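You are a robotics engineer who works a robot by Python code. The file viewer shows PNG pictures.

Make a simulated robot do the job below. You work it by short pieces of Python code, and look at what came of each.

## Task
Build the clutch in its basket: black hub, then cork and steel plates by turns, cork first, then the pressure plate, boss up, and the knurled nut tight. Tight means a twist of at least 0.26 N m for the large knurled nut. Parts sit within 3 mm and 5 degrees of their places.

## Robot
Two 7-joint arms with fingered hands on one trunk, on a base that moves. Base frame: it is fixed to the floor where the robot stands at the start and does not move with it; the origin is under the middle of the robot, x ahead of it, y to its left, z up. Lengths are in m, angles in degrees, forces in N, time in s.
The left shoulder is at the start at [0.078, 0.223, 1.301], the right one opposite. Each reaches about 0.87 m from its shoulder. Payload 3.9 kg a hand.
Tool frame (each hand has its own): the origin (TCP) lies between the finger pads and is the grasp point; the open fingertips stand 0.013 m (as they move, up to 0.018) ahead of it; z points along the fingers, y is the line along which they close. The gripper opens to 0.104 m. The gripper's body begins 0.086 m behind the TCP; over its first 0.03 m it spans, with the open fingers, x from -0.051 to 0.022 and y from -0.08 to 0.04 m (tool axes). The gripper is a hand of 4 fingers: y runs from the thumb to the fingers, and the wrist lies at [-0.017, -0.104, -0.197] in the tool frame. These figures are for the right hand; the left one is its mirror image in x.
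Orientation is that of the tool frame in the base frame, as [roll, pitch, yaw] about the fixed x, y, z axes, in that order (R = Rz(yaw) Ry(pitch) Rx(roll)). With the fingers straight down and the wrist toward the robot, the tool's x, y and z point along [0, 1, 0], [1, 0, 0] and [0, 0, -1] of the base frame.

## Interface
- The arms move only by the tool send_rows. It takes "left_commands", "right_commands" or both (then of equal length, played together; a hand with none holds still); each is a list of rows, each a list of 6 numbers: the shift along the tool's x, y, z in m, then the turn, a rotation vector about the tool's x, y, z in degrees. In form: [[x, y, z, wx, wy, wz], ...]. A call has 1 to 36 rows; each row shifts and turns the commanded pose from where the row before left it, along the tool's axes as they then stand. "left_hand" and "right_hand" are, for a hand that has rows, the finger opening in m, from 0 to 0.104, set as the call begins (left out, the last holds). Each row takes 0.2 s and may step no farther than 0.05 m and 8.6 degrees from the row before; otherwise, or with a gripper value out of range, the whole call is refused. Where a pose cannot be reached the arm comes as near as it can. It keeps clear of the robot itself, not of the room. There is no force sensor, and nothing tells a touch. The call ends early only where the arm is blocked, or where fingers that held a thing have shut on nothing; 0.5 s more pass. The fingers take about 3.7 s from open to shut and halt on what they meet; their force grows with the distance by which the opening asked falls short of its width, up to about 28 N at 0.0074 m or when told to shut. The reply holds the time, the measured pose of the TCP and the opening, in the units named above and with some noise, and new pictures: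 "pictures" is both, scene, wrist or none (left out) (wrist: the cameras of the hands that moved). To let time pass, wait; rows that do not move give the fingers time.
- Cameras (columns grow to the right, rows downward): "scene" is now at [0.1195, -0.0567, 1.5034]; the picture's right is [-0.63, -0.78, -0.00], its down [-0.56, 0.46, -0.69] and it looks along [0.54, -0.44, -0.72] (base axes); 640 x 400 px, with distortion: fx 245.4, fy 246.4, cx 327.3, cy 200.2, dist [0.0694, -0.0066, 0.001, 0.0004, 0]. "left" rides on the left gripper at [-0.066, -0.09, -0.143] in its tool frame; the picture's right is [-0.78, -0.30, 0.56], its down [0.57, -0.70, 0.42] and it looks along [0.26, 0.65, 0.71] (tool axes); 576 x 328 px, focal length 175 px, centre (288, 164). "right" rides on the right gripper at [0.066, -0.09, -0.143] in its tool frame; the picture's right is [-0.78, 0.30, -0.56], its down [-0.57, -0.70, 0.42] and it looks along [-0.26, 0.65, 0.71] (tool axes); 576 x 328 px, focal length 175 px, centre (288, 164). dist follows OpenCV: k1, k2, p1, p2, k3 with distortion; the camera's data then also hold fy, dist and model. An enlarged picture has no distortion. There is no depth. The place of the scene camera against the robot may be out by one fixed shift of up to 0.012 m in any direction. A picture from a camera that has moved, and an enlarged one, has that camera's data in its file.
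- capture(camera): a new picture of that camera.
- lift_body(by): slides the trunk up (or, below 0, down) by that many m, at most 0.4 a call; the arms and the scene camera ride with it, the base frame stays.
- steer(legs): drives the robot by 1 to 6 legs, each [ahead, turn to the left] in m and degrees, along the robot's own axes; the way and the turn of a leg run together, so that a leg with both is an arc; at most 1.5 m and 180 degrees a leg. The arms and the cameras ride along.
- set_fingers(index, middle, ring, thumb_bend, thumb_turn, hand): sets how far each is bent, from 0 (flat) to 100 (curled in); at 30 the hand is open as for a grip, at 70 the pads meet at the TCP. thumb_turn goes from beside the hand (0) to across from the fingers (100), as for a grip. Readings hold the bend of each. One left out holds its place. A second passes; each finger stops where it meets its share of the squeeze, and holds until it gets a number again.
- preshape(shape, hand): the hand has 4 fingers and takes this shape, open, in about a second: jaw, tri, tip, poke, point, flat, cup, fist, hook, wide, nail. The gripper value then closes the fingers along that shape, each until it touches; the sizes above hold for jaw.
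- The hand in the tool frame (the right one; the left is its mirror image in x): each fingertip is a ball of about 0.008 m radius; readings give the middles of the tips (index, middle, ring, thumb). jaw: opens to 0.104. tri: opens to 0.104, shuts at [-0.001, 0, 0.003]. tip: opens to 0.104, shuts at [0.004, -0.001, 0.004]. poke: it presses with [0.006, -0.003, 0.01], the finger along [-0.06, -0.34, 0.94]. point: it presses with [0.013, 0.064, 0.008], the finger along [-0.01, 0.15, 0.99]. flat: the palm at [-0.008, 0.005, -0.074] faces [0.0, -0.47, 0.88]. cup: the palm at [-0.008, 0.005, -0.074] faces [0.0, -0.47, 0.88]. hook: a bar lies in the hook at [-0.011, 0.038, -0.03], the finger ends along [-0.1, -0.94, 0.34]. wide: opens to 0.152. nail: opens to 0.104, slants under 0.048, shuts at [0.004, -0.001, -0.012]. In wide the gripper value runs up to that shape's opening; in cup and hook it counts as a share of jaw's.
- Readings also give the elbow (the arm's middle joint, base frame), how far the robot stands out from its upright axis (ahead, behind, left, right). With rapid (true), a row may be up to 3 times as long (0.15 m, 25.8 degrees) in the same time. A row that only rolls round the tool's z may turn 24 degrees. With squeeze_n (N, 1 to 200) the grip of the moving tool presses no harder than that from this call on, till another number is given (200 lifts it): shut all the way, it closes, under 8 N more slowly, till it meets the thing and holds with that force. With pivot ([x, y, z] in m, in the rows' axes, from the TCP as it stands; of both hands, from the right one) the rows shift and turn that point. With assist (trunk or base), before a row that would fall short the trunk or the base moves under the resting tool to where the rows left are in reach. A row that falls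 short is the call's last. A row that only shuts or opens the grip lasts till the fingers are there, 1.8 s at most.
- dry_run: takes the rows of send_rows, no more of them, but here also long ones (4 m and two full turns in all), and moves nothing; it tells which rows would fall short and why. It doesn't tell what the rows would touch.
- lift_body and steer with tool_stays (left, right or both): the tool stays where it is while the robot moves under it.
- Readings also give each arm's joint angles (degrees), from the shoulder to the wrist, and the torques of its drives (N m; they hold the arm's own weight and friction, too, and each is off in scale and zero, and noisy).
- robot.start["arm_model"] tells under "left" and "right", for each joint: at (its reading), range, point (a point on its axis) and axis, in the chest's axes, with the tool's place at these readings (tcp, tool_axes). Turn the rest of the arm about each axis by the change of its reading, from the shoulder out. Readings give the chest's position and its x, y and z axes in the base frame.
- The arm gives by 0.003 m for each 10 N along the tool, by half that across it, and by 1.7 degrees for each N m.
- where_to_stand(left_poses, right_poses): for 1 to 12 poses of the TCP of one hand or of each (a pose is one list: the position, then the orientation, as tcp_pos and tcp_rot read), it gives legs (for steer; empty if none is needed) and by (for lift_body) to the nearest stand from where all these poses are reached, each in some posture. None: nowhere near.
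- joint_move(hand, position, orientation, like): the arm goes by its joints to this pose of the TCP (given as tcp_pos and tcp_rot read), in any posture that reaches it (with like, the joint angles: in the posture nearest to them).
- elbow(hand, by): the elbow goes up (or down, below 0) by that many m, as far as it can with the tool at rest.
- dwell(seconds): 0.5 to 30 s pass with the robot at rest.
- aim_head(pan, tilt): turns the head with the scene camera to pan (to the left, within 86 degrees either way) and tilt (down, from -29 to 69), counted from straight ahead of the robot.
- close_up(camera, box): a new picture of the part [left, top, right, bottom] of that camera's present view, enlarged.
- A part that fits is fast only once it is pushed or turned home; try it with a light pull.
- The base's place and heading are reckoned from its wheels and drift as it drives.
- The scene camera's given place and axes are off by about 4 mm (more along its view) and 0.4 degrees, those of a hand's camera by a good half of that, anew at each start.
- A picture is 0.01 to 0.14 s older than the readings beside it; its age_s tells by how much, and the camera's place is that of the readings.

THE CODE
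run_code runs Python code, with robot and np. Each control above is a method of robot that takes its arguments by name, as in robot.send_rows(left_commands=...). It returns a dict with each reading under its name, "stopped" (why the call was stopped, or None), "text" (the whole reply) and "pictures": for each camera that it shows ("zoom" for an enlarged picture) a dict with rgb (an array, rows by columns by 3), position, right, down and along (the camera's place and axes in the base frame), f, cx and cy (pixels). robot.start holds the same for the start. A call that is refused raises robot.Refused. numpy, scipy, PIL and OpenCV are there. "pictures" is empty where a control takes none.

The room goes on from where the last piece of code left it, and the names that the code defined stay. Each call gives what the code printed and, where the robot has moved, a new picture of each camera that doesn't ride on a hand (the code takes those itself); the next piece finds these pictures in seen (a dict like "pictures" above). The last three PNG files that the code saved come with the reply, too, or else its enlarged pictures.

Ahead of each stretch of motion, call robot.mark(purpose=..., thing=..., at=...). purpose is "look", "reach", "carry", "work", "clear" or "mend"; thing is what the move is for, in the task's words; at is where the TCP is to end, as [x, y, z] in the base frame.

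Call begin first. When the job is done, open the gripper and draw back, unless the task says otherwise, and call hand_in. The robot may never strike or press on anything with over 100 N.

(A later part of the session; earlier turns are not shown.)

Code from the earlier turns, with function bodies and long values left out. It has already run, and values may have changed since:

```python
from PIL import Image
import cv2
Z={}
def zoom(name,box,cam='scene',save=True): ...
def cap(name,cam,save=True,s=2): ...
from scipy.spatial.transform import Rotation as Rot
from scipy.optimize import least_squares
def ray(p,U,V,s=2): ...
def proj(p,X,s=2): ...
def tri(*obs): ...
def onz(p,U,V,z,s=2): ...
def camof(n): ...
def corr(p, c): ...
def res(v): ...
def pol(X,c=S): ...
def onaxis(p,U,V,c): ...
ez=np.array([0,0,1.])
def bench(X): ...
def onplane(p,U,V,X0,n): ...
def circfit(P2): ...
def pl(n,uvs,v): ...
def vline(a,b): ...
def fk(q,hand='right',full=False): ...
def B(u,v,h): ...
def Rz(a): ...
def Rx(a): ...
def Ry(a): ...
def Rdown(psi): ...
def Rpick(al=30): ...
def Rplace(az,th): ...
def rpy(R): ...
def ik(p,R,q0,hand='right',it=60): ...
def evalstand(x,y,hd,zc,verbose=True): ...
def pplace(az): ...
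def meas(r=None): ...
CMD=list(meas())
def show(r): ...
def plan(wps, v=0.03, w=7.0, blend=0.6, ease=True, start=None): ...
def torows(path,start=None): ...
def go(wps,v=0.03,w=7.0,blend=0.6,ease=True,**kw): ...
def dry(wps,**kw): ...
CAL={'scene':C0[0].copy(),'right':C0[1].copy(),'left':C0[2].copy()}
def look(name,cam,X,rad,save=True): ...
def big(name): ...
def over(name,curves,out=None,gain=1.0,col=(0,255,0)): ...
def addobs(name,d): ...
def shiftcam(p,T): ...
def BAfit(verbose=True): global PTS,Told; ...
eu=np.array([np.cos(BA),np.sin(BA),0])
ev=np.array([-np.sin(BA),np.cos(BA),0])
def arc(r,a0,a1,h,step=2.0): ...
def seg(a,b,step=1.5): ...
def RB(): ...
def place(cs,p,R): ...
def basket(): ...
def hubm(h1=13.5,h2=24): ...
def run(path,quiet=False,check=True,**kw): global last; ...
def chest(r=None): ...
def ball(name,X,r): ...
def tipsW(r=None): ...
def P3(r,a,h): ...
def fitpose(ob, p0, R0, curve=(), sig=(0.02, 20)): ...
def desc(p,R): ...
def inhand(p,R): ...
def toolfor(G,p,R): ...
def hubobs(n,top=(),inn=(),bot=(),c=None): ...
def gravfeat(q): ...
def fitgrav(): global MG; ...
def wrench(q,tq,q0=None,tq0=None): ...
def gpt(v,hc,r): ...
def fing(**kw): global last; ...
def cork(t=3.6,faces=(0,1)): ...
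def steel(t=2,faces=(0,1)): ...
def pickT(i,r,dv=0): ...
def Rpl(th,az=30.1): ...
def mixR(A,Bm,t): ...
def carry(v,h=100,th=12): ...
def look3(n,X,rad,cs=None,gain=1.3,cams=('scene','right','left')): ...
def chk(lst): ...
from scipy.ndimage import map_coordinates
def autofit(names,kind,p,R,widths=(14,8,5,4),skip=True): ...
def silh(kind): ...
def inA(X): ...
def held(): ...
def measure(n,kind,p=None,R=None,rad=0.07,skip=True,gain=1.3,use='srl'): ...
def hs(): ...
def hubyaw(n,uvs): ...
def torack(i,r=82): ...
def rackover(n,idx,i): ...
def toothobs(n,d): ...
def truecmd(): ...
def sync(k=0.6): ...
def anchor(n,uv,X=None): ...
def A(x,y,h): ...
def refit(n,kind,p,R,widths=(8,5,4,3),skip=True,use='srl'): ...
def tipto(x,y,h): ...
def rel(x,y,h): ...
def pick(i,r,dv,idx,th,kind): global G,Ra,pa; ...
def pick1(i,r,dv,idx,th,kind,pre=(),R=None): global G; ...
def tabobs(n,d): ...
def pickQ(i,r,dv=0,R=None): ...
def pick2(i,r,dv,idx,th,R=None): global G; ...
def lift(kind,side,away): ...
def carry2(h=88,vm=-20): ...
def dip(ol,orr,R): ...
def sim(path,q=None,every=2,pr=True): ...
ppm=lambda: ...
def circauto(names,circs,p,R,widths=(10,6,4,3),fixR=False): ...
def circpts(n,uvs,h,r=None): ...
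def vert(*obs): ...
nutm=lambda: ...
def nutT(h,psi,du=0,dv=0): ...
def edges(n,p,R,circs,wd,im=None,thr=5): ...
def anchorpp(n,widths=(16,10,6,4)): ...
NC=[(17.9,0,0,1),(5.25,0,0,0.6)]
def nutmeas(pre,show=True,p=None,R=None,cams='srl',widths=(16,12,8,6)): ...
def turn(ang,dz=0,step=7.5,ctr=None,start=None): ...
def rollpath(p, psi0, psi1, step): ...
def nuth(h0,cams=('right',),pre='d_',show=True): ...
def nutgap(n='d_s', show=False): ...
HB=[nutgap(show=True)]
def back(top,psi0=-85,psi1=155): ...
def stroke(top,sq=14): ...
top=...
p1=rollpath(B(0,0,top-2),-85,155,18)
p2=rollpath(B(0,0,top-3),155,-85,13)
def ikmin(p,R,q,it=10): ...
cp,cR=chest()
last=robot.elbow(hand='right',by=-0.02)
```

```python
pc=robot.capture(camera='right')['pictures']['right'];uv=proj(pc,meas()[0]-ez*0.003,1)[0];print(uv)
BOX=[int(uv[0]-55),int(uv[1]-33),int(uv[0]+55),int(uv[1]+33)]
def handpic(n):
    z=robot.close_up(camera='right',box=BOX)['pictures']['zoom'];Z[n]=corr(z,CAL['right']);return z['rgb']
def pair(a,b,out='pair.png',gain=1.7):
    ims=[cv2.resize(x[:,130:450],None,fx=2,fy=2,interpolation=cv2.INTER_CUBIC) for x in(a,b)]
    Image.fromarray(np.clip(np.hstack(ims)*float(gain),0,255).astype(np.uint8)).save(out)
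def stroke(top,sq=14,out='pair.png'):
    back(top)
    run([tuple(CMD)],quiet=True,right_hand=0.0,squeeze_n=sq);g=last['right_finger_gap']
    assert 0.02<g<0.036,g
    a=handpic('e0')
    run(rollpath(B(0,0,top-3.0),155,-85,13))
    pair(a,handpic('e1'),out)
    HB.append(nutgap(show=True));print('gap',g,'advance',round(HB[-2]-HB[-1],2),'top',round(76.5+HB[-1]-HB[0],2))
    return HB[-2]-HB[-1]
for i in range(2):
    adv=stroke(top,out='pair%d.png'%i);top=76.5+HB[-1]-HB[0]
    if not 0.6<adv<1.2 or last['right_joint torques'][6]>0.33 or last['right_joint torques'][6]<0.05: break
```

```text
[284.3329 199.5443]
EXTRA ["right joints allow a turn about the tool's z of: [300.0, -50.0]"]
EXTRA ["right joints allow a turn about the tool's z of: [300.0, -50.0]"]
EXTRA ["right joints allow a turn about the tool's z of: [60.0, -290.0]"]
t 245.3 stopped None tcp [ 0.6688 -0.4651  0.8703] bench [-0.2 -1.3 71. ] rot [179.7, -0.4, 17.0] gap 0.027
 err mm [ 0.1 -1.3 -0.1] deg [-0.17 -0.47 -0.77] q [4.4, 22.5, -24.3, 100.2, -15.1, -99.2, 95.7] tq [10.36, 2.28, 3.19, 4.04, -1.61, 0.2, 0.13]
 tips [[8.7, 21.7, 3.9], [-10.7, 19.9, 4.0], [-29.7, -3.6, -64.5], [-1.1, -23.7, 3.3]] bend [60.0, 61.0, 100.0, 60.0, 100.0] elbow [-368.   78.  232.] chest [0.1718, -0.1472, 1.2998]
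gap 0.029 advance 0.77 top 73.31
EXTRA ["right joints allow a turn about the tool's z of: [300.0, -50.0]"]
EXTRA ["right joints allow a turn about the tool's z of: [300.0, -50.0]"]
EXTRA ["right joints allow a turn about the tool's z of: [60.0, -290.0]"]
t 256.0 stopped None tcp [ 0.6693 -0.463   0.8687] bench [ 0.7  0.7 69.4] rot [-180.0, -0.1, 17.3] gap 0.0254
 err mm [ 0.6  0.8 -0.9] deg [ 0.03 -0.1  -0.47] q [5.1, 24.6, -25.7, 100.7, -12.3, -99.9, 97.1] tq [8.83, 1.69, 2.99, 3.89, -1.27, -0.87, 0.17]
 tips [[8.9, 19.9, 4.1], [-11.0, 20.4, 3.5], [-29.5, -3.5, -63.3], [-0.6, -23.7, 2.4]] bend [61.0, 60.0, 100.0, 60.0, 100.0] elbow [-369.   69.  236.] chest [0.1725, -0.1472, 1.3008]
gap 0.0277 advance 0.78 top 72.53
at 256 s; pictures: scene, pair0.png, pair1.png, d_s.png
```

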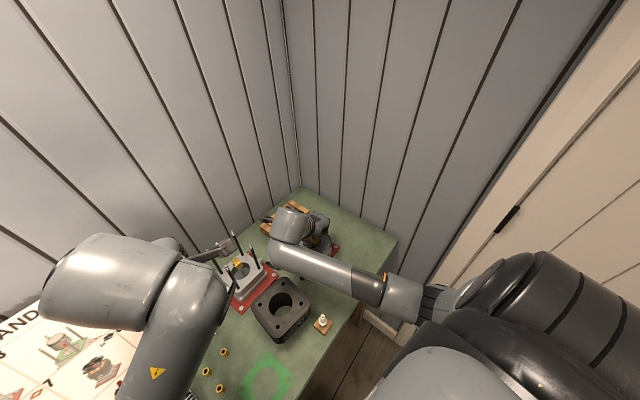

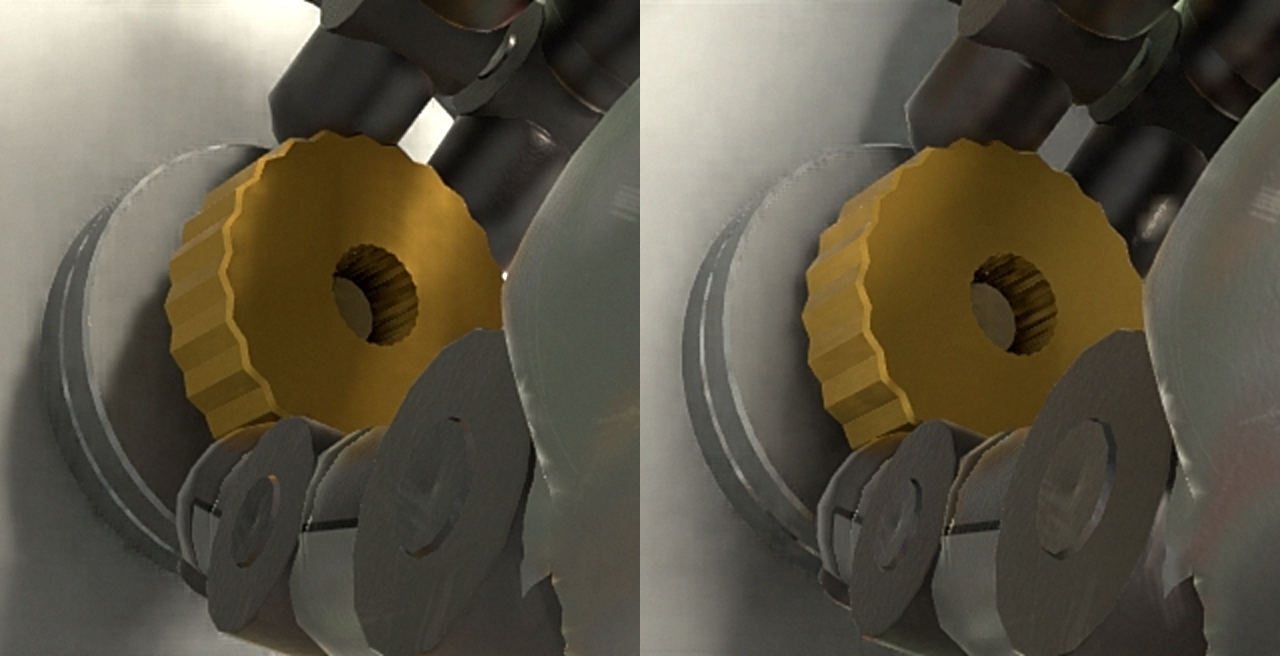

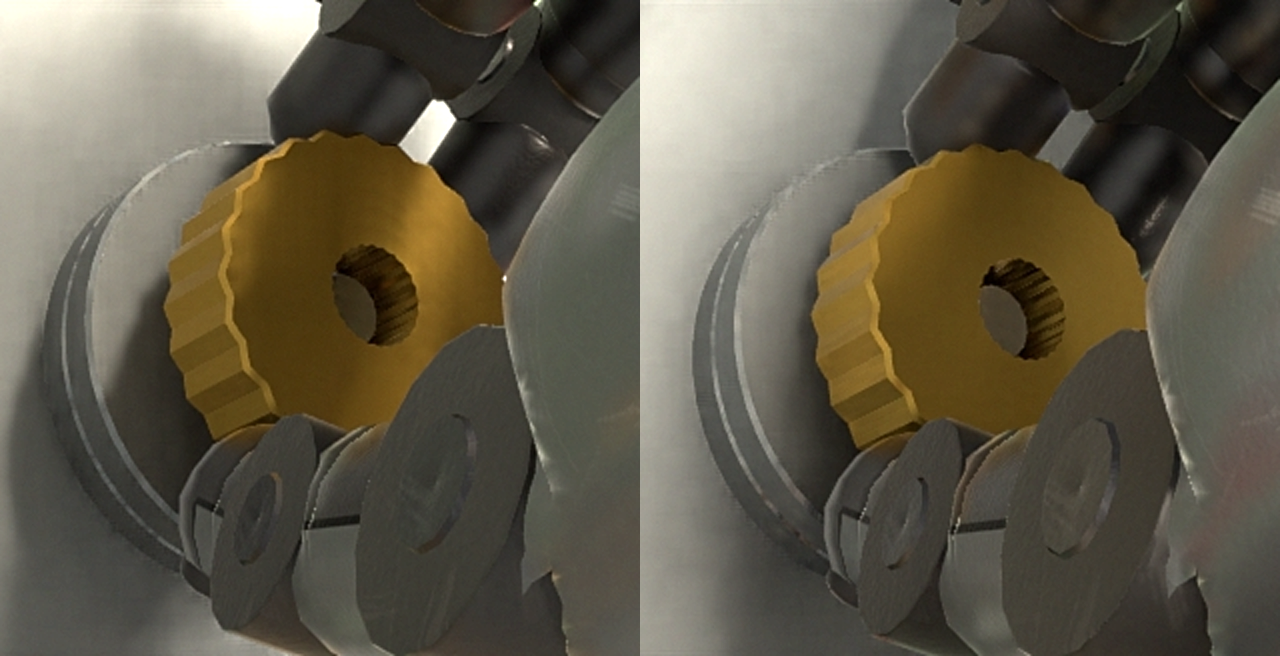

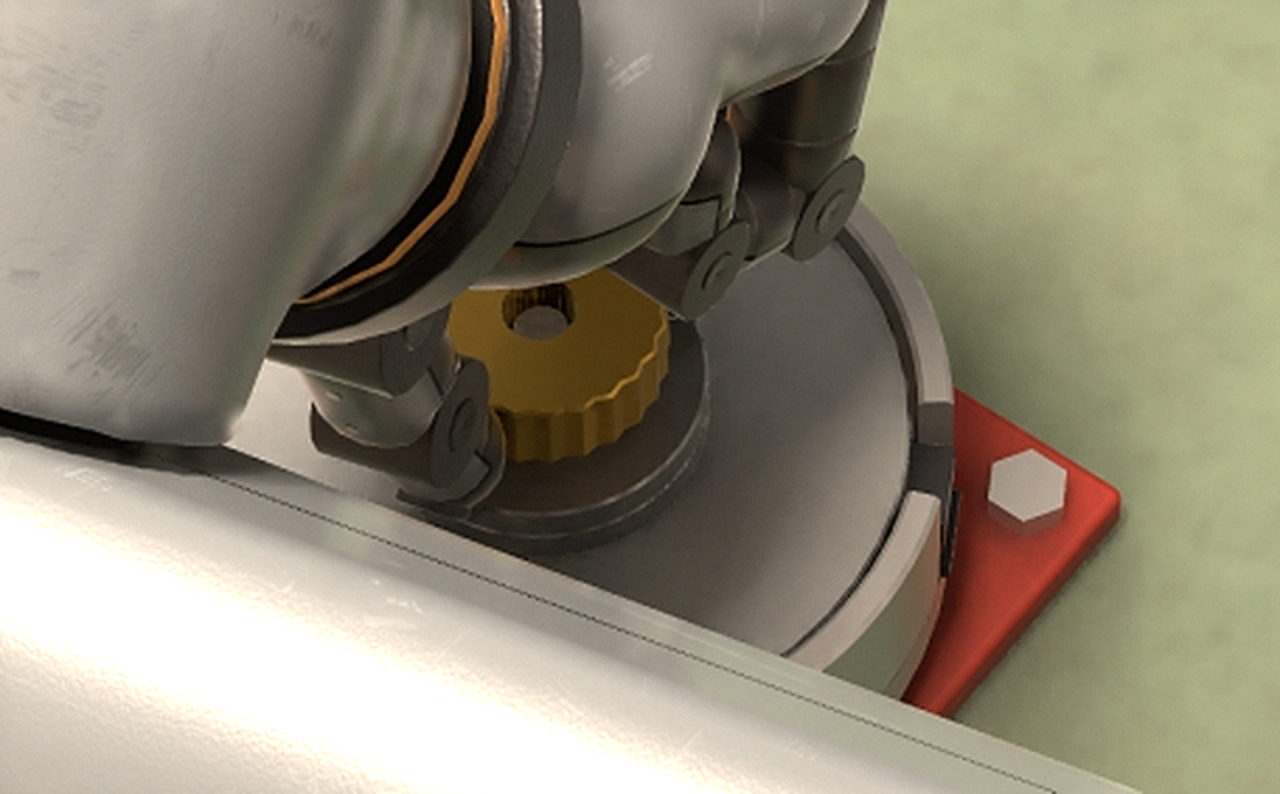

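```python
def twist(r=None):
    r=r or last;q=np.array(r['right_joint angles']);d=np.array(r['right_joint torques'])-gravfeat(q)@MG
    pos,Rt,Ps,As=fk(q,'right',True);J=np.r_[np.cross(As,pos-Ps).T,As.T];W=np.diag(1/np.array([.6,.6,.5,.4,.15,.15,.04]))
    Pr=np.diag(1/np.array([10,10,5,.08,.08,2]))
    w=np.linalg.lstsq(np.r_[W@J.T,Pr],np.r_[-W@d,np.zeros(6)],rcond=None)[0];print('F',w[:3].round(1),'M',w[3:].round(2));return w[5]
def phase(n):
    # knurl phase in the hand's frame, from the hand camera
    z=Z[n];tp,tR=meas();c0=np.array([.066,-.09,-.143]);p=z['position']-tR@c0+ez*0.002
    for wd in(40,25,14,8):
        Q,b,nn=edges(n,p,tR,NC,wd)
        s=least_squares(lambda v:((proj(n,p+np.r_[v,0]+Q@tR.T/1000)-b)*nn).sum(1),np.zeros(2),x_scale=.001,loss='cauchy',f_scale=max(2,wd/4));p=p+np.r_[s.x,0]
    im=cv2.GaussianBlur(z['rgb'].astype(float),(0,0),0.6);g=(im[...,0]-im[...,2])/(im[...,0]+im[...,2]+8)
    aa=np.arange(45,165,0.5);rr=np.arange(16.3,19.5,0.1);val=[]
    for a in aa:
        U=proj(n,p+np.array([P3(r,a,0) for r in rr])@tR.T/1000)/2-0.5;v=map_coordinates(g,[U[:,1],U[:,0]],order=1);val.append(np.clip((v-0.25)/0.3,0,1).sum()*0.1)
    val=np.array(val);val-=np.polyval(np.polyfit(aa,val,2),aa)
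    amp={k:(val*np.exp(-1j*k*np.radians(aa))).mean()*2 for k in range(18,31)}
    return round(float(-np.degrees(np.angle(amp[24]))/24%15),1),round(abs(amp[24]),2),max(amp,key=lambda k:abs(amp[k]))
twist();print(phase('e1'))
```

```text
F [ 1.9 -1.3 -0.7] M [-0.01 -0.08  0.37]
(5.8, np.float64(0.15), 24)
at 256 s; pictures: none, as the robot has not moved
```

```python
def seg_(psi0,psi1,h,step=13,out='pair.png'):
    global lastim,lastph
    run(rollpath(B(0,0,h),psi0,psi1,step));twist()
    b=handpic('e1');ph=phase('e1');d=(ph[0]-lastph+7.5)%15-7.5;print('psi',psi1,'phase',ph,'change',round(d,1));pair(lastim,b,out);lastim=b;lastph=ph[0];return d
def regrip(top,sq=14,psi0=-85,psi1=155):
    global lastim,lastph
    back(top,psi0,psi1)
    run([tuple(CMD)],right_hand=0.0,squeeze_n=sq);g=last['right_finger_gap'];twist()
    assert 0.018<g<0.036,g
    lastim=handpic('e0');ph=phase('e0');lastph=ph[0];print('phase',ph)
regrip(top)
seg_(155,42.5,top-2.6)
look('d_s','scene',B(0,0,64),0.03,save=False);over('d_s',[],gain=1.4)
```

```text
EXTRA ["right joints allow a turn about the tool's z of: [120.0, -50.0]"]
EXTRA ["right joints allow a turn about the tool's z of: [120.0, -50.0]"]
t 262.4 stopped None tcp [ 0.6675 -0.4645  0.8701] bench [-1.3 -0.4 70.8] rot [-179.9, 0.1, -102.9] gap 0.0285
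 err mm [-1.2 -0.7  0.2] deg [ 0.08 -0.12 -0.67] q [46.0, 49.7, -57.2, 72.8, 93.4, -103.7, -139.0] tq [16.59, 5.16, 5.95, 0.69, -0.47, -0.54, 0.09]
 tips [[9.0, 21.3, 4.1], [-10.6, 20.6, 3.4], [-29.9, -6.8, -58.9], [-0.3, -23.6, 2.7]] bend [60.0, 60.0, 98.0, 59.0, 100.0] elbow [-235.  -34.  385.] chest [0.1726, -0.148, 1.299]
F [-4.1 -0.5 -6.2] M [ 0.   -0.03  0.16]
phase (5.6, np.float64(0.15), 24)
EXTRA ["right joints allow a turn about the tool's z of: [10.0, -160.0]"]
t 264.8 stopped None tcp [ 0.6697 -0.4652  0.8701] bench [ 0.6 -1.5 70.8] rot [-179.9, 0.0, 144.7] gap 0.0248
 err mm [ 1.  -1.4  0.8] deg [-0.08  0.06 -0.57] q [17.2, 75.2, -42.7, 104.7, 93.0, -37.5, -39.1] tq [8.95, 7.51, 6.11, 1.67, -0.08, 0.05, 0.3]
 tips [[9.0, 22.0, 5.5], [-11.1, 19.5, 3.2], [-30.0, -4.0, -65.0], [-1.1, -23.7, 3.6]] bend [59.0, 62.0, 100.0, 60.0, 100.0] elbow [-385.  -95.  421.] chest [0.1733, -0.1476, 1.2987]
F [ 4.1  0.9 -4.7] M [ 0.   -0.04  0.22]
psi 42.5 phase (2.3, np.float64(0.14), 23) change -3.3
at 265 s; pictures: scene, pair.png, d_s.png
```

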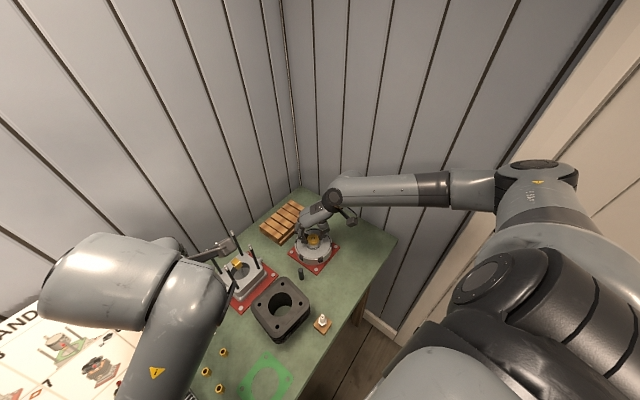

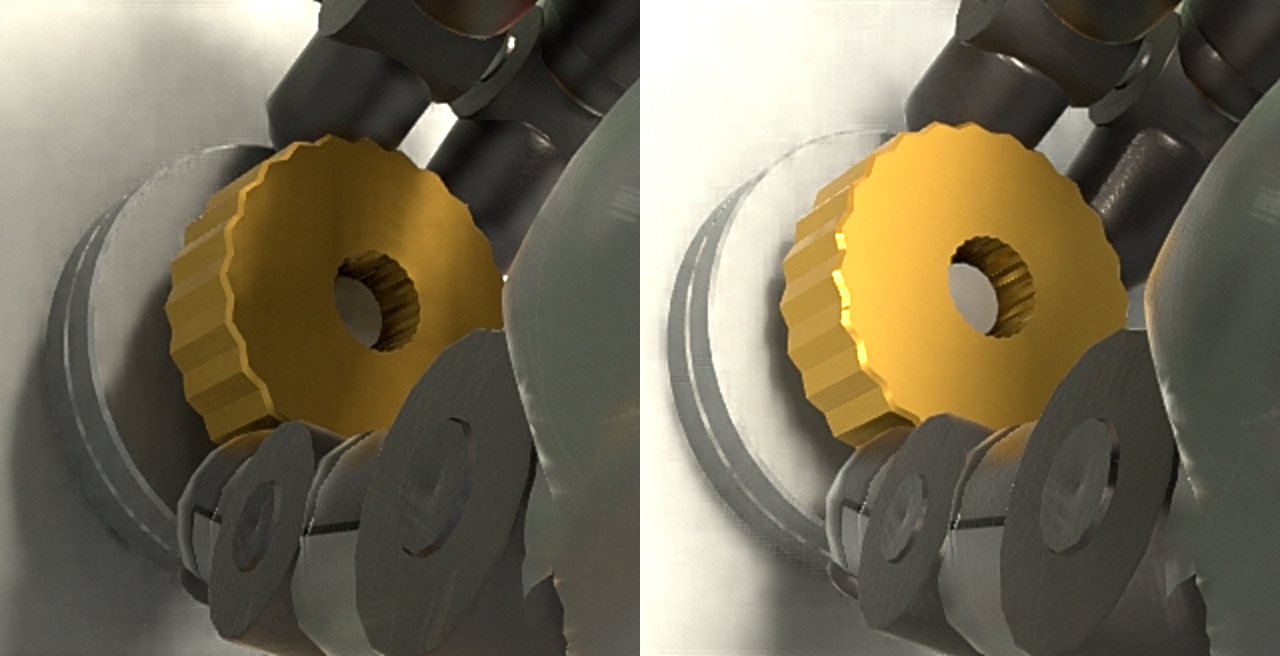

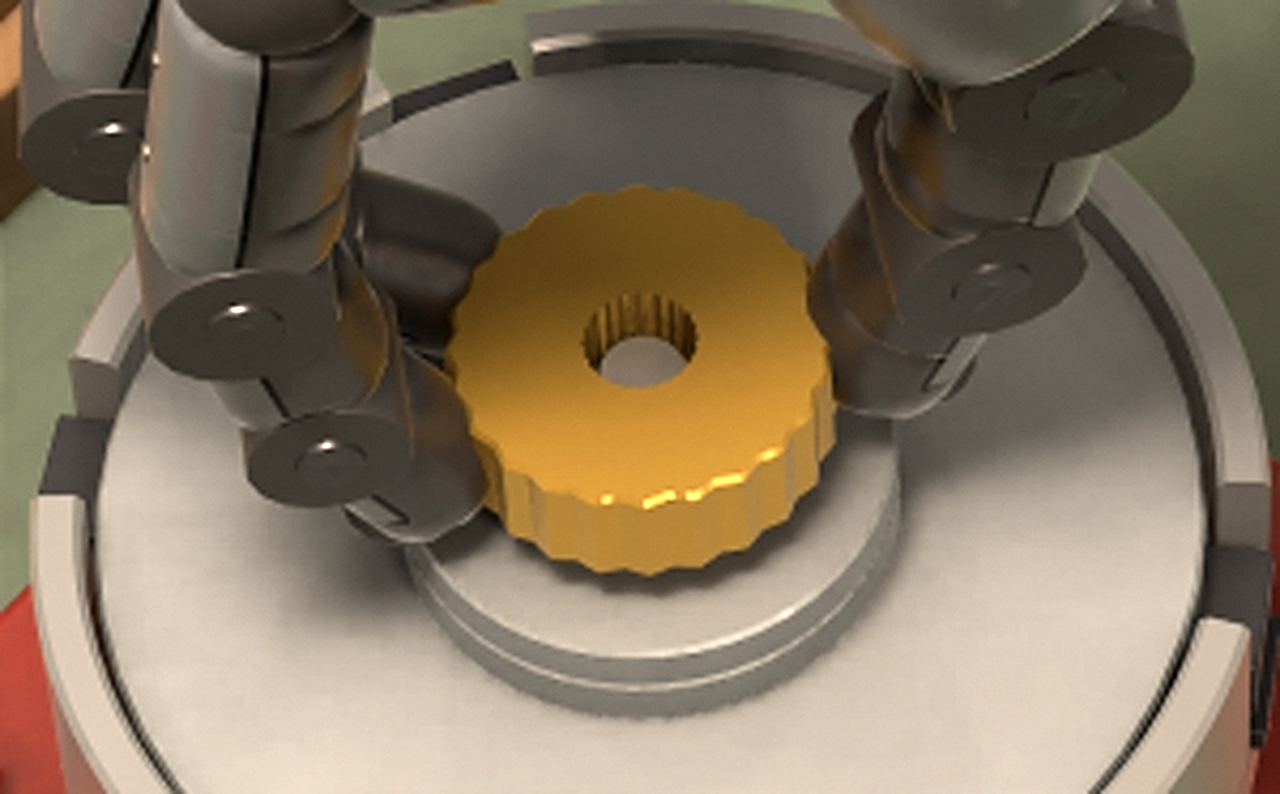

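```python
print(76.5+nutgap()-HB[0])
seg_(42.5,-85,top-3.0,step=11)
HB.append(nutgap(show=True));top=76.5+HB[-1]-HB[0];print(top)
```

```text
72.22833333333355
EXTRA ["right joints allow a turn about the tool's z of: [60.0, -110.0]"]
t 267.8 stopped None tcp [ 0.668  -0.4643  0.87  ] bench [-0.8 -0.3 70.7] rot [179.8, -0.1, 17.3] gap 0.0255
 err mm [-0.7 -0.5  1.1] deg [-0.16 -0.16 -0.47] q [5.9, 27.5, -28.0, 101.3, -9.7, -100.3, 99.6] tq [9.53, 2.77, 3.85, 3.08, -1.61, -0.35, 0.17]
 tips [[8.3, 19.9, 3.8], [-10.8, 19.8, 3.5], [-30.0, -4.0, -65.0], [-0.6, -23.8, 3.7]] bend [60.0, 61.0, 100.0, 60.0, 100.0] elbow [-368.   57.  239.] chest [0.173, -0.1467, 1.2999]
F [-1.7  1.1  1. ] M [-0.   -0.08  0.22]
psi -85 phase (8.7, np.float64(0.14), 25) change 6.4
72.53666666666689
at 268 s; pictures: scene, pair.png, d_s.png
```

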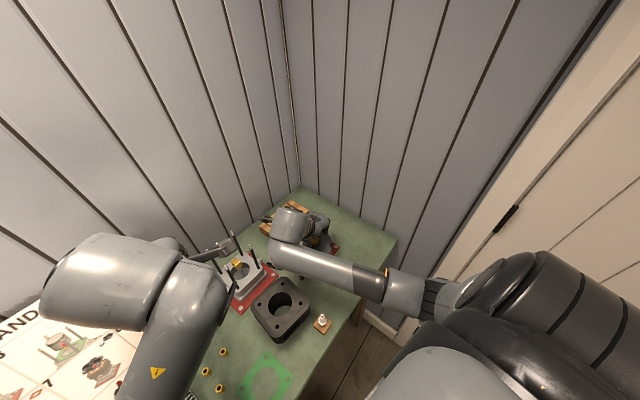

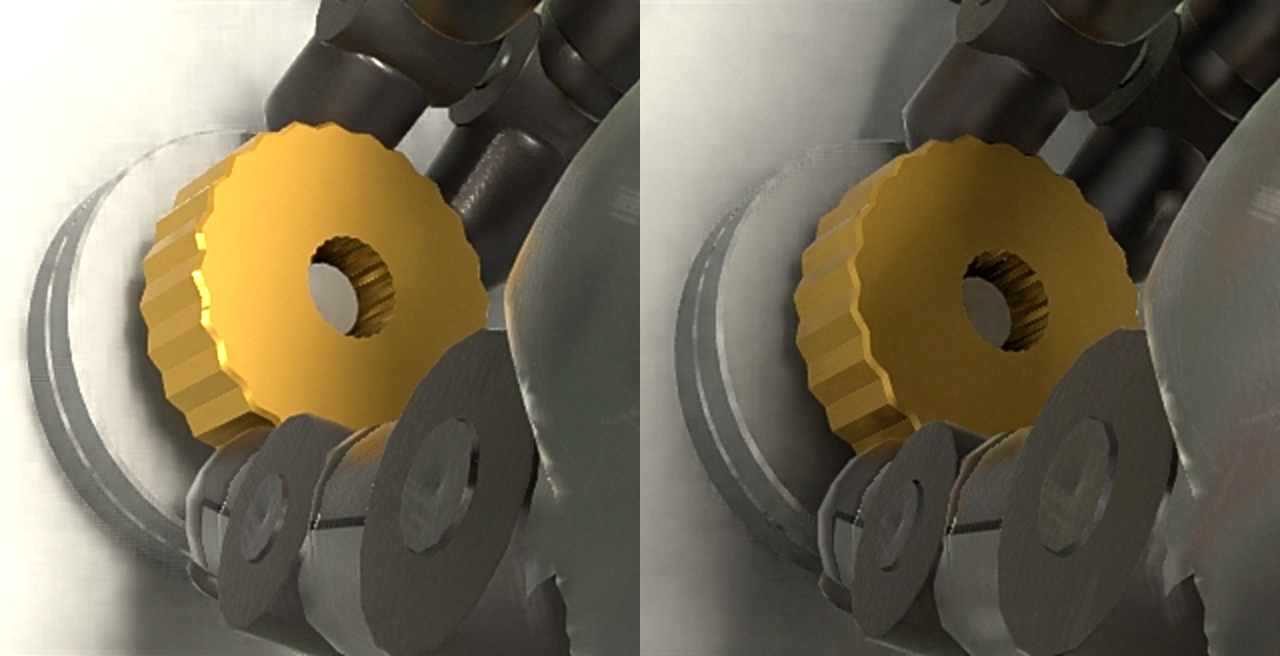

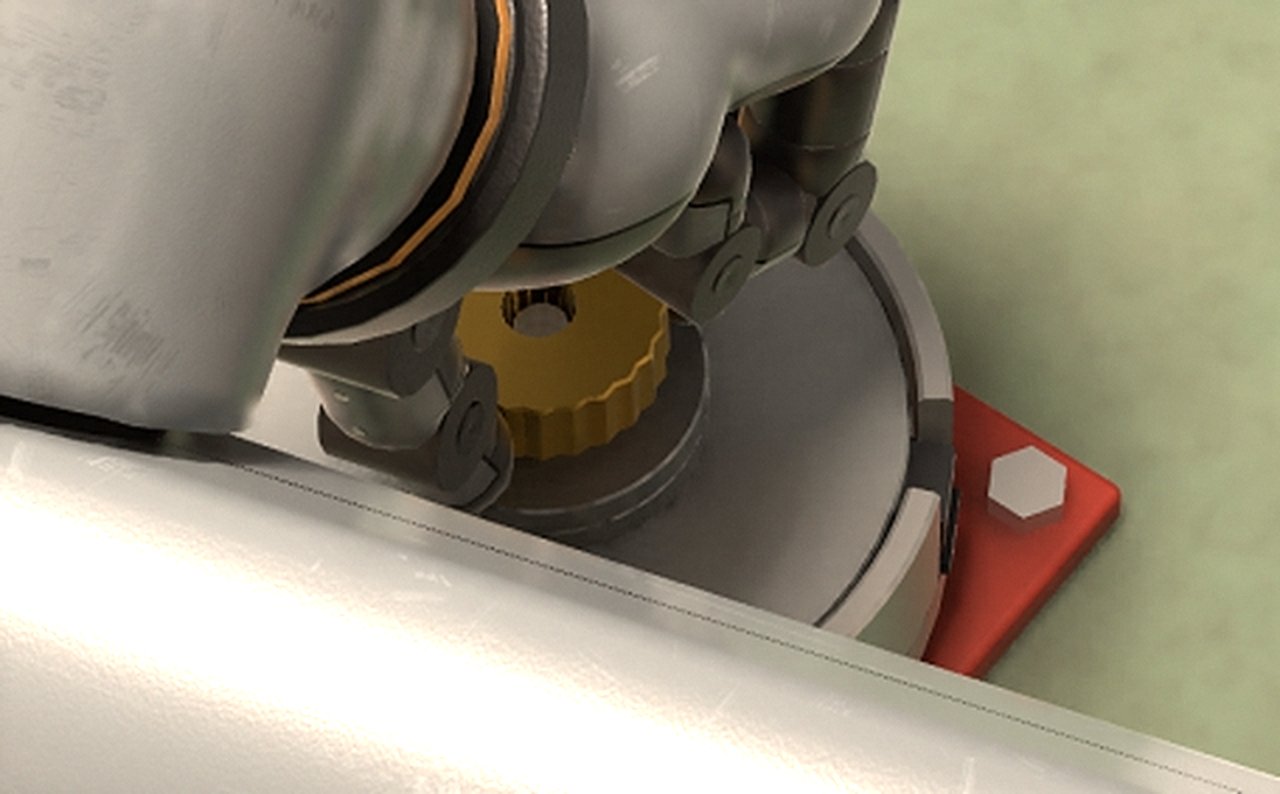

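```python
def wphase():
    handpic('e1');ph=phase('e1');psi=np.degrees(np.arctan2(*(RB().T@meas()[1][:,1])[[1,0]]));return round((psi-ph[0])%15,1),round(psi,1),ph[2]
print(wphase())
run([tuple(CMD)],right_hand=0.046);twist();print(wphase())
run(rollpath(B(0,0,top-2.3),-85,-20,14));twist();print(wphase())
run([tuple(CMD)],right_hand=0.0,squeeze_n=200);twist();print(wphase())
lastim=handpic('e0');pair(lastim,lastim)
```

```text
(np.float64(10.7), np.float64(-85.5), 25)
EXTRA ["right joints allow a turn about the tool's z of: [60.0, -110.0]"]
t 269.1 stopped None tcp [ 0.6698 -0.4647  0.8681] bench [ 0.9 -1.1 68.8] rot [179.7, 0.0, 17.2] gap 0.0461
 err mm [ 1.1 -0.9 -0.8] deg [-0.29 -0.09 -0.57] q [6.0, 27.5, -28.0, 101.0, -9.7, -100.3, 99.6] tq [9.81, 2.53, 3.5, 4.08, -1.5, -0.03, 0.09]
 tips [[10.2, 31.2, 4.1], [-10.9, 30.0, 3.9], [-30.3, -7.0, -56.1], [0.6, -33.1, 4.1]] bend [52.0, 52.0, 96.0, 52.0, 100.0] elbow [-367.   54.  241.] chest [0.1735, -0.1471, 1.2998]
F [-1.9 -0.4  0.2] M [-0.02 -0.07  0.09]
(np.float64(11.0), np.float64(-85.6), 24)
EXTRA ["right joints allow a turn about the tool's z of: [130.0, -230.0]"]
t 270.8 stopped None tcp [ 0.6669 -0.4629  0.8677] bench [-1.6  1.3 68.4] rot [179.8, 0.1, 82.1] gap 0.0461
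 err mm [-1.8  0.9 -1.9] deg [-0.13 -0.19 -0.67] q [-4.5, 55.2, -29.6, 114.2, 12.6, -54.2, 56.2] tq [7.54, 5.42, 5.73, 3.28, -1.15, 0.53, 0.03]
 tips [[10.2, 31.2, 4.1], [-10.9, 30.0, 3.9], [-29.8, -7.5, -54.1], [0.0, -32.4, 2.4]] bend [52.0, 52.0, 95.0, 53.0, 100.0] elbow [-445.  -41.  323.] chest [0.173, -0.1473, 1.2998]
F [-2.8  0.3  2.1] M [-0.02 -0.05  0.02]
(np.float64(10.0), np.float64(-20.7), 24)
EXTRA ["right joints allow a turn about the tool's z of: [130.0, -230.0]"]
t 272.5 stopped None tcp [ 0.6672 -0.4649  0.868 ] bench [-1.7 -0.7 68.7] rot [179.8, 0.0, 82.0] gap 0.0254
 err mm [-1.5 -1.1 -1.6] deg [-0.03 -0.2  -0.77] q [-4.6, 55.2, -29.5, 114.2, 12.5, -54.2, 56.3] tq [9.74, 4.5, 6.08, 3.77, -1.39, 1.16, 0.14]
 tips [[9.5, 22.7, 3.0], [-11.1, 19.6, 2.8], [-30.4, -7.8, -59.5], [-1.0, -21.4, 3.7]] bend [60.0, 61.0, 99.0, 60.0, 100.0] elbow [-444.  -40.  320.] chest [0.1721, -0.1478, 1.3]
F [-6.9 -1.1  2.8] M [-0.01 -0.05  0.02]
(np.float64(6.9), np.float64(-20.8), 19)
at 272 s; pictures: scene, pair.png
```

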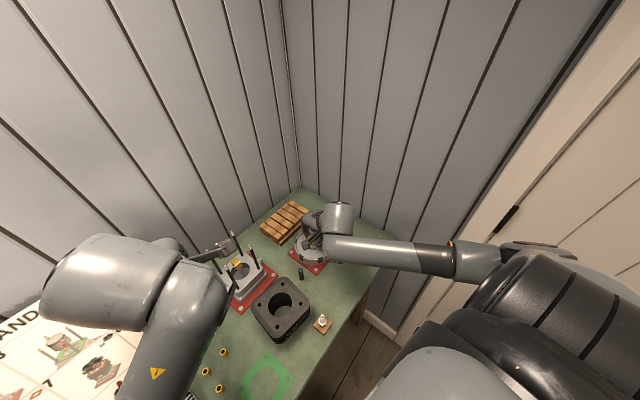

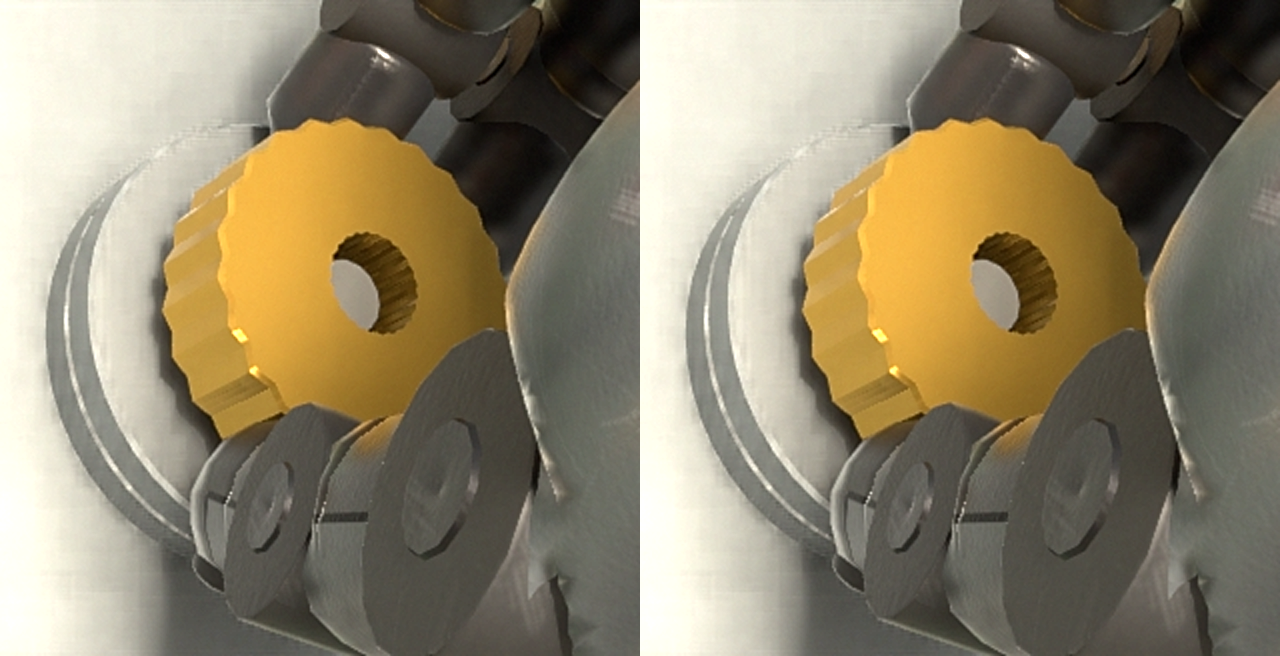

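```python
def phase(n,dbg=False):
    z=Z[n];tp,tR=meas();im=cv2.GaussianBlur(z['rgb'].astype(float),(0,0),0.6);g=(im[...,0]-im[...,2])/(im[...,0]+im[...,2]+8)
    p0=z['position']-tR@np.array([.066,-.09,-.143])+ez*0.002
    aa=np.arange(48,165,0.5);rr=np.arange(14,22,0.1);P=np.array([[P3(r,a,0) for r in rr] for a in aa]).reshape(-1,3)@tR.T/1000
    p=p0.copy()
    for it in range(5):
        U=proj(n,p+P)/2-0.5;v=map_coordinates(g,[U[:,1],U[:,0]],order=1).reshape(len(aa),-1);val=14+np.clip((v-0.25)/0.25,0,1).sum(1)*0.1
        Am=np.c_[np.cos(np.radians(aa)),np.sin(np.radians(aa))];d=np.linalg.lstsq(Am,val-17.9,rcond=None)[0];p=p+tR@np.r_[d,0]/1000
    val=val-np.polyval(np.polyfit(aa,val,2),aa)
    amp={k:(val*np.exp(-1j*k*np.radians(aa))).mean()*2 for k in range(18,31)}
    return round(float(-np.degrees(np.angle(amp[24]))/24%15),1),round(abs(amp[24]),2),max(amp,key=lambda k:abs(amp[k]))
print(wphase(),wphase())
run(turn(-20,step=5,ctr=np.zeros(3)));twist();print(wphase(),wphase())
b=handpic('e1');pair(lastim,b,gain=1.3);lastim=b
```

```text
(np.float64(9.2), np.float64(-20.8), 24) (np.float64(9.1), np.float64(-20.8), 24)
EXTRA ["right joints allow a turn about the tool's z of: [110.0, -250.0]"]
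t 274.0 stopped None tcp [ 0.6685 -0.4602  0.8693] bench [ 0.6  3.6 70. ] rot [-180.0, -0.2, 62.6] gap 0.0235
 err mm [-0.2  3.6 -0.3] deg [ 0.18 -0.09 -0.17] q [-3.3, 45.5, -29.1, 112.7, 2.1, -69.2, 70.6] tq [9.48, 5.33, 6.96, 3.45, -2.3, -0.18, 0.22]
 tips [[8.5, 19.8, 2.6], [-10.7, 20.7, 4.4], [-30.0, -4.8, -65.2], [-5.1, -21.1, 2.2]] bend [62.0, 60.0, 100.0, 60.0, 100.0] elbow [-432.   -7.  290.] chest [0.1735, -0.1477, 1.3001]
F [-3.2  3.4 -1.4] M [ 0.02 -0.06  0.3 ]
(np.float64(8.5), np.float64(-40.2), 26) (np.float64(8.5), np.float64(-40.2), 26)
at 274 s; pictures: scene, pair.png
```

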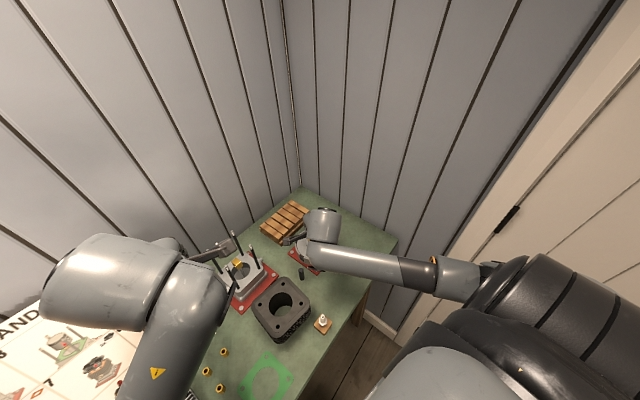

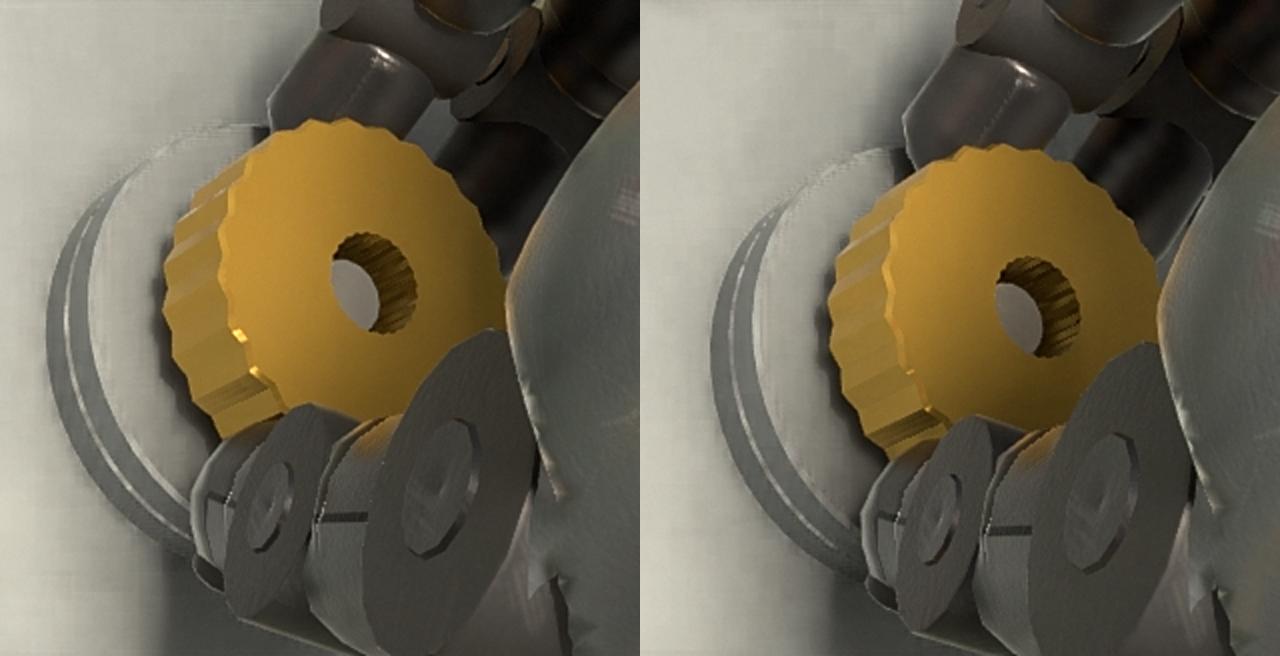

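```python
def phase(n,dbg=None):
    z=Z[n];tp,tR=meas();im=cv2.GaussianBlur(z['rgb'].astype(float),(0,0),0.6);g=(im[...,0]-im[...,2])/(im[...,0]+im[...,2]+8)
    p0=z['position']-tR@np.array([.066,-.09,-.143])+ez*0.003
    ci=arc(4.9,0,360,0,0.5)@tR.T/1000;co=ci*5.7/4.9;best=None
    def score(d):
        p=p0+tR@np.r_[d,0]/1000;a=proj(n,p+ci)/2-.5;b=proj(n,p+co)/2-.5
        f=lambda U:np.stack([map_coordinates(im[...,c],[U[:,1],U[:,0]],order=1) for c in range(3)],-1)
        fa,fb=f(a),f(b);m=np.median(fb,0);return np.minimum(np.linalg.norm(fa-m,axis=1),0.3*np.linalg.norm(m)).mean()-np.minimum(np.linalg.norm(fb-m,axis=1),0.3*np.linalg.norm(m)).mean()
    d=np.zeros(2)
    for st,k in((0.7,7),(0.2,4),(0.07,3)):
        d=max((d+st*np.array([i,j]) for i in range(-k,k+1) for j in range(-k,k+1)),key=score)
    p=p0+tR@np.r_[d,0]/1000
    aa=np.arange(60,165,0.5);rr=np.arange(15.5,20.5,0.1);P=np.array([[P3(r,a,0) for r in rr] for a in aa]).reshape(-1,3)@tR.T/1000
    U=proj(n,p+P)/2-0.5;v=map_coordinates(g,[U[:,1],U[:,0]],order=1).reshape(len(aa),-1);val=15.5+np.clip((v-0.25)/0.25,0,1).sum(1)*0.1
    val=val-np.polyval(np.polyfit(aa,val,2),aa)
    amp={k:(val*np.exp(-1j*k*np.radians(aa))).mean()*2 for k in range(18,31)}
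    if dbg:
        xs=np.arange(-26,26,0.08);Xg,Yg=np.meshgrid(xs,xs);W=p+(np.outer(Xg.ravel(),eu)-np.outer(Yg.ravel(),ev))/1000;U=(proj(n,W)/2-.5).reshape(*Xg.shape,2).astype(np.float32)
        TOPV[dbg]=cv2.remap(z['rgb'],U[...,0],U[...,1],cv2.INTER_CUBIC)
    return round(float(-np.degrees(np.angle(amp[24]))/24%15),1),d.round(1).tolist(),max(amp,key=lambda k:abs(amp[k]))
TOPV={}
def wphase(dbg=None):
    handpic('e1');ph=phase('e1',dbg);psi=np.degrees(np.arctan2(*(RB().T@meas()[1][:,1])[[1,0]]));return round(float((psi-ph[0])%15),1),round(float(psi),1),ph[1],ph[2]
print(wphase('a'),wphase())
Image.fromarray(TOPV['a']).save('top.png')
look3('f_',B(0,0,66),0.035,cams=('left',))
```

```text
(11.1, -40.2, [-4.8, 3.7], 24) (11.2, -40.2, [-4.8, 3.7], 24)
at 274 s; pictures: top.png, f_l.png
```

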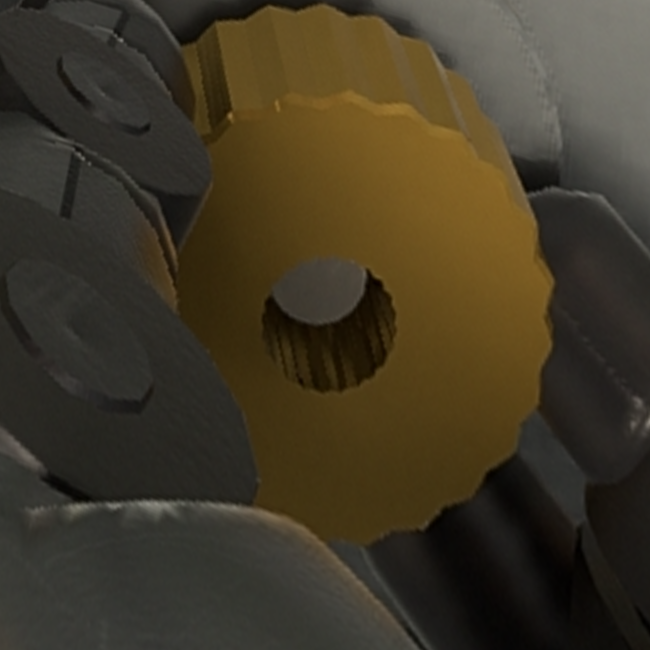

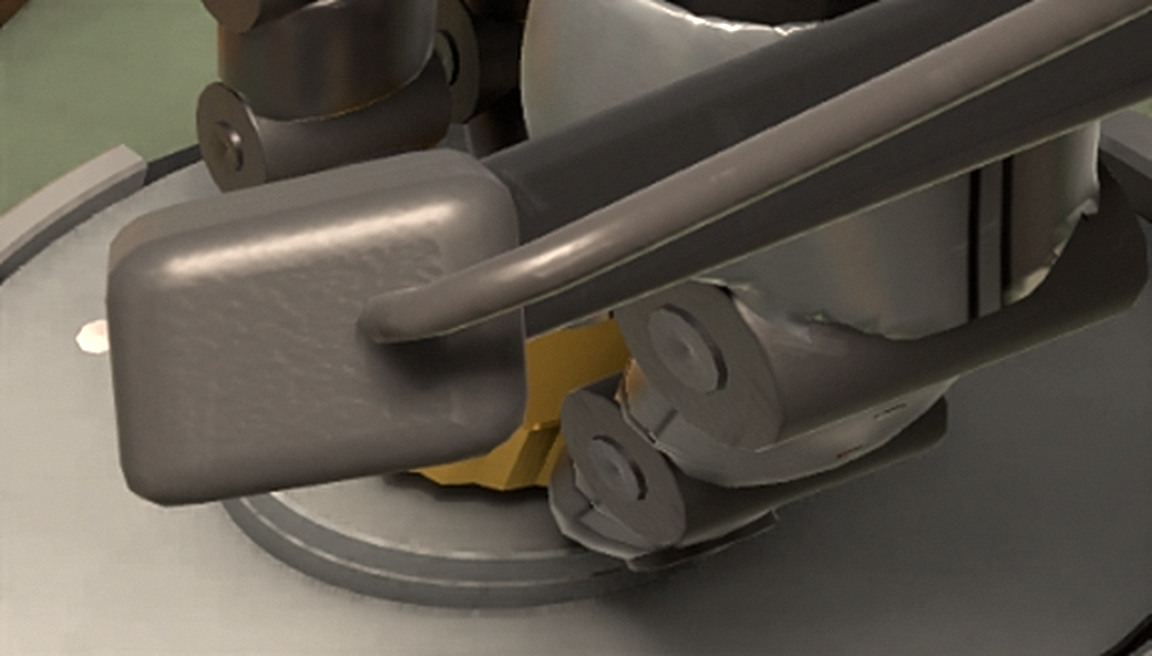

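```python
run(turn(-8,step=4,ctr=np.zeros(3)));twist();print(wphase('b'),wphase())
Image.fromarray(np.hstack([TOPV['a'],TOPV['b']])).save('top.png')
```

```text
EXTRA ["right joints allow a turn about the tool's z of: [100.0, -250.0]"]
t 274.9 stopped None tcp [ 0.6688 -0.4606  0.8693] bench [ 0.8  3.1 70. ] rot [180.0, -0.1, 54.8] gap 0.0237
 err mm [ 0.1  3.2 -0.3] deg [ 0.08 -0.06  0.03] q [-1.8, 42.8, -29.7, 111.5, -0.7, -75.0, 76.4] tq [8.17, 4.79, 5.82, 3.03, -2.04, -0.66, 0.27]
 tips [[8.9, 20.5, 3.0], [-10.7, 20.7, 4.4], [-30.0, -4.8, -65.2], [-2.9, -24.0, 3.4]] bend [61.0, 60.0, 100.0, 60.0, 100.0] elbow [-425.   -2.  279.] chest [0.1734, -0.1472, 1.2999]
F [-0.9  3.2 -0.5] M [ 0.02 -0.06  0.43]
(4.0, -48.0, [-4.1, 3.6], 22) (3.9, -48.0, [-4.1, 3.6], 22)
at 275 s; pictures: scene, top.png
```

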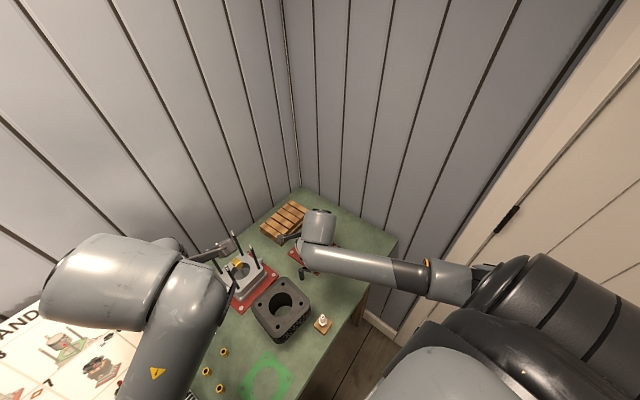

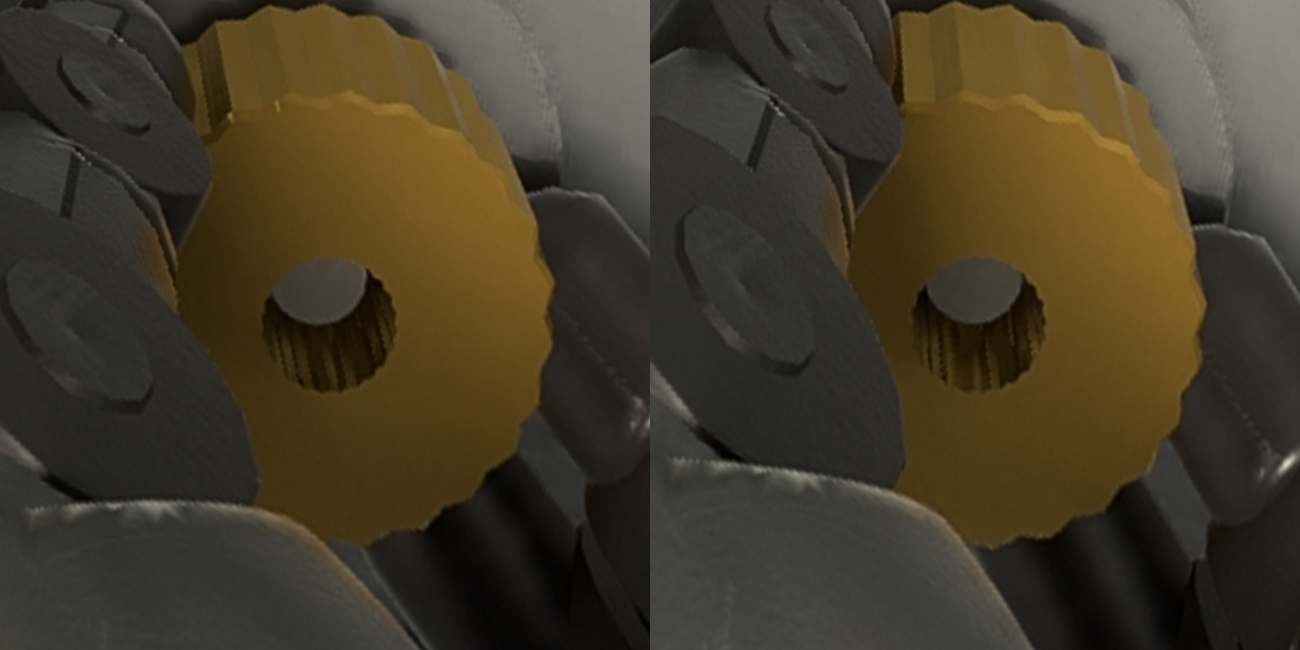

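```python
run(turn(-10,step=4,ctr=np.zeros(3)));twist();print(wphase('c'),wphase())
Image.fromarray(np.hstack([TOPV['b'],TOPV['c']])).save('top.png')
```

```text
EXTRA ["right joints allow a turn about the tool's z of: [90.0, -260.0]"]
t 276.2 stopped None tcp [ 0.6685 -0.461   0.8694] bench [ 0.4  2.8 70.1] rot [-179.9, 0.1, 44.9] gap 0.0238
 err mm [-0.2  2.8 -0.2] deg [0.   0.14 0.13] q [0.1, 38.3, -29.6, 109.3, -3.9, -82.5, 82.4] tq [8.71, 4.6, 6.06, 2.86, -2.38, -0.92, 0.28]
 tips [[9.2, 18.4, 2.5], [-10.7, 20.7, 4.4], [-30.0, -4.8, -65.2], [-1.0, -22.7, 2.6]] bend [62.0, 60.0, 100.0, 60.0, 100.0] elbow [-408.   14.  266.] chest [0.1734, -0.1473, 1.2999]
F [-0.7  4.2 -1.3] M [ 0.03 -0.07  0.45]
(8.9, -57.9, [-4.6, 3.2], 22) (9.1, -57.9, [-4.7, 3.2], 22)
at 276 s; pictures: scene, top.png
```

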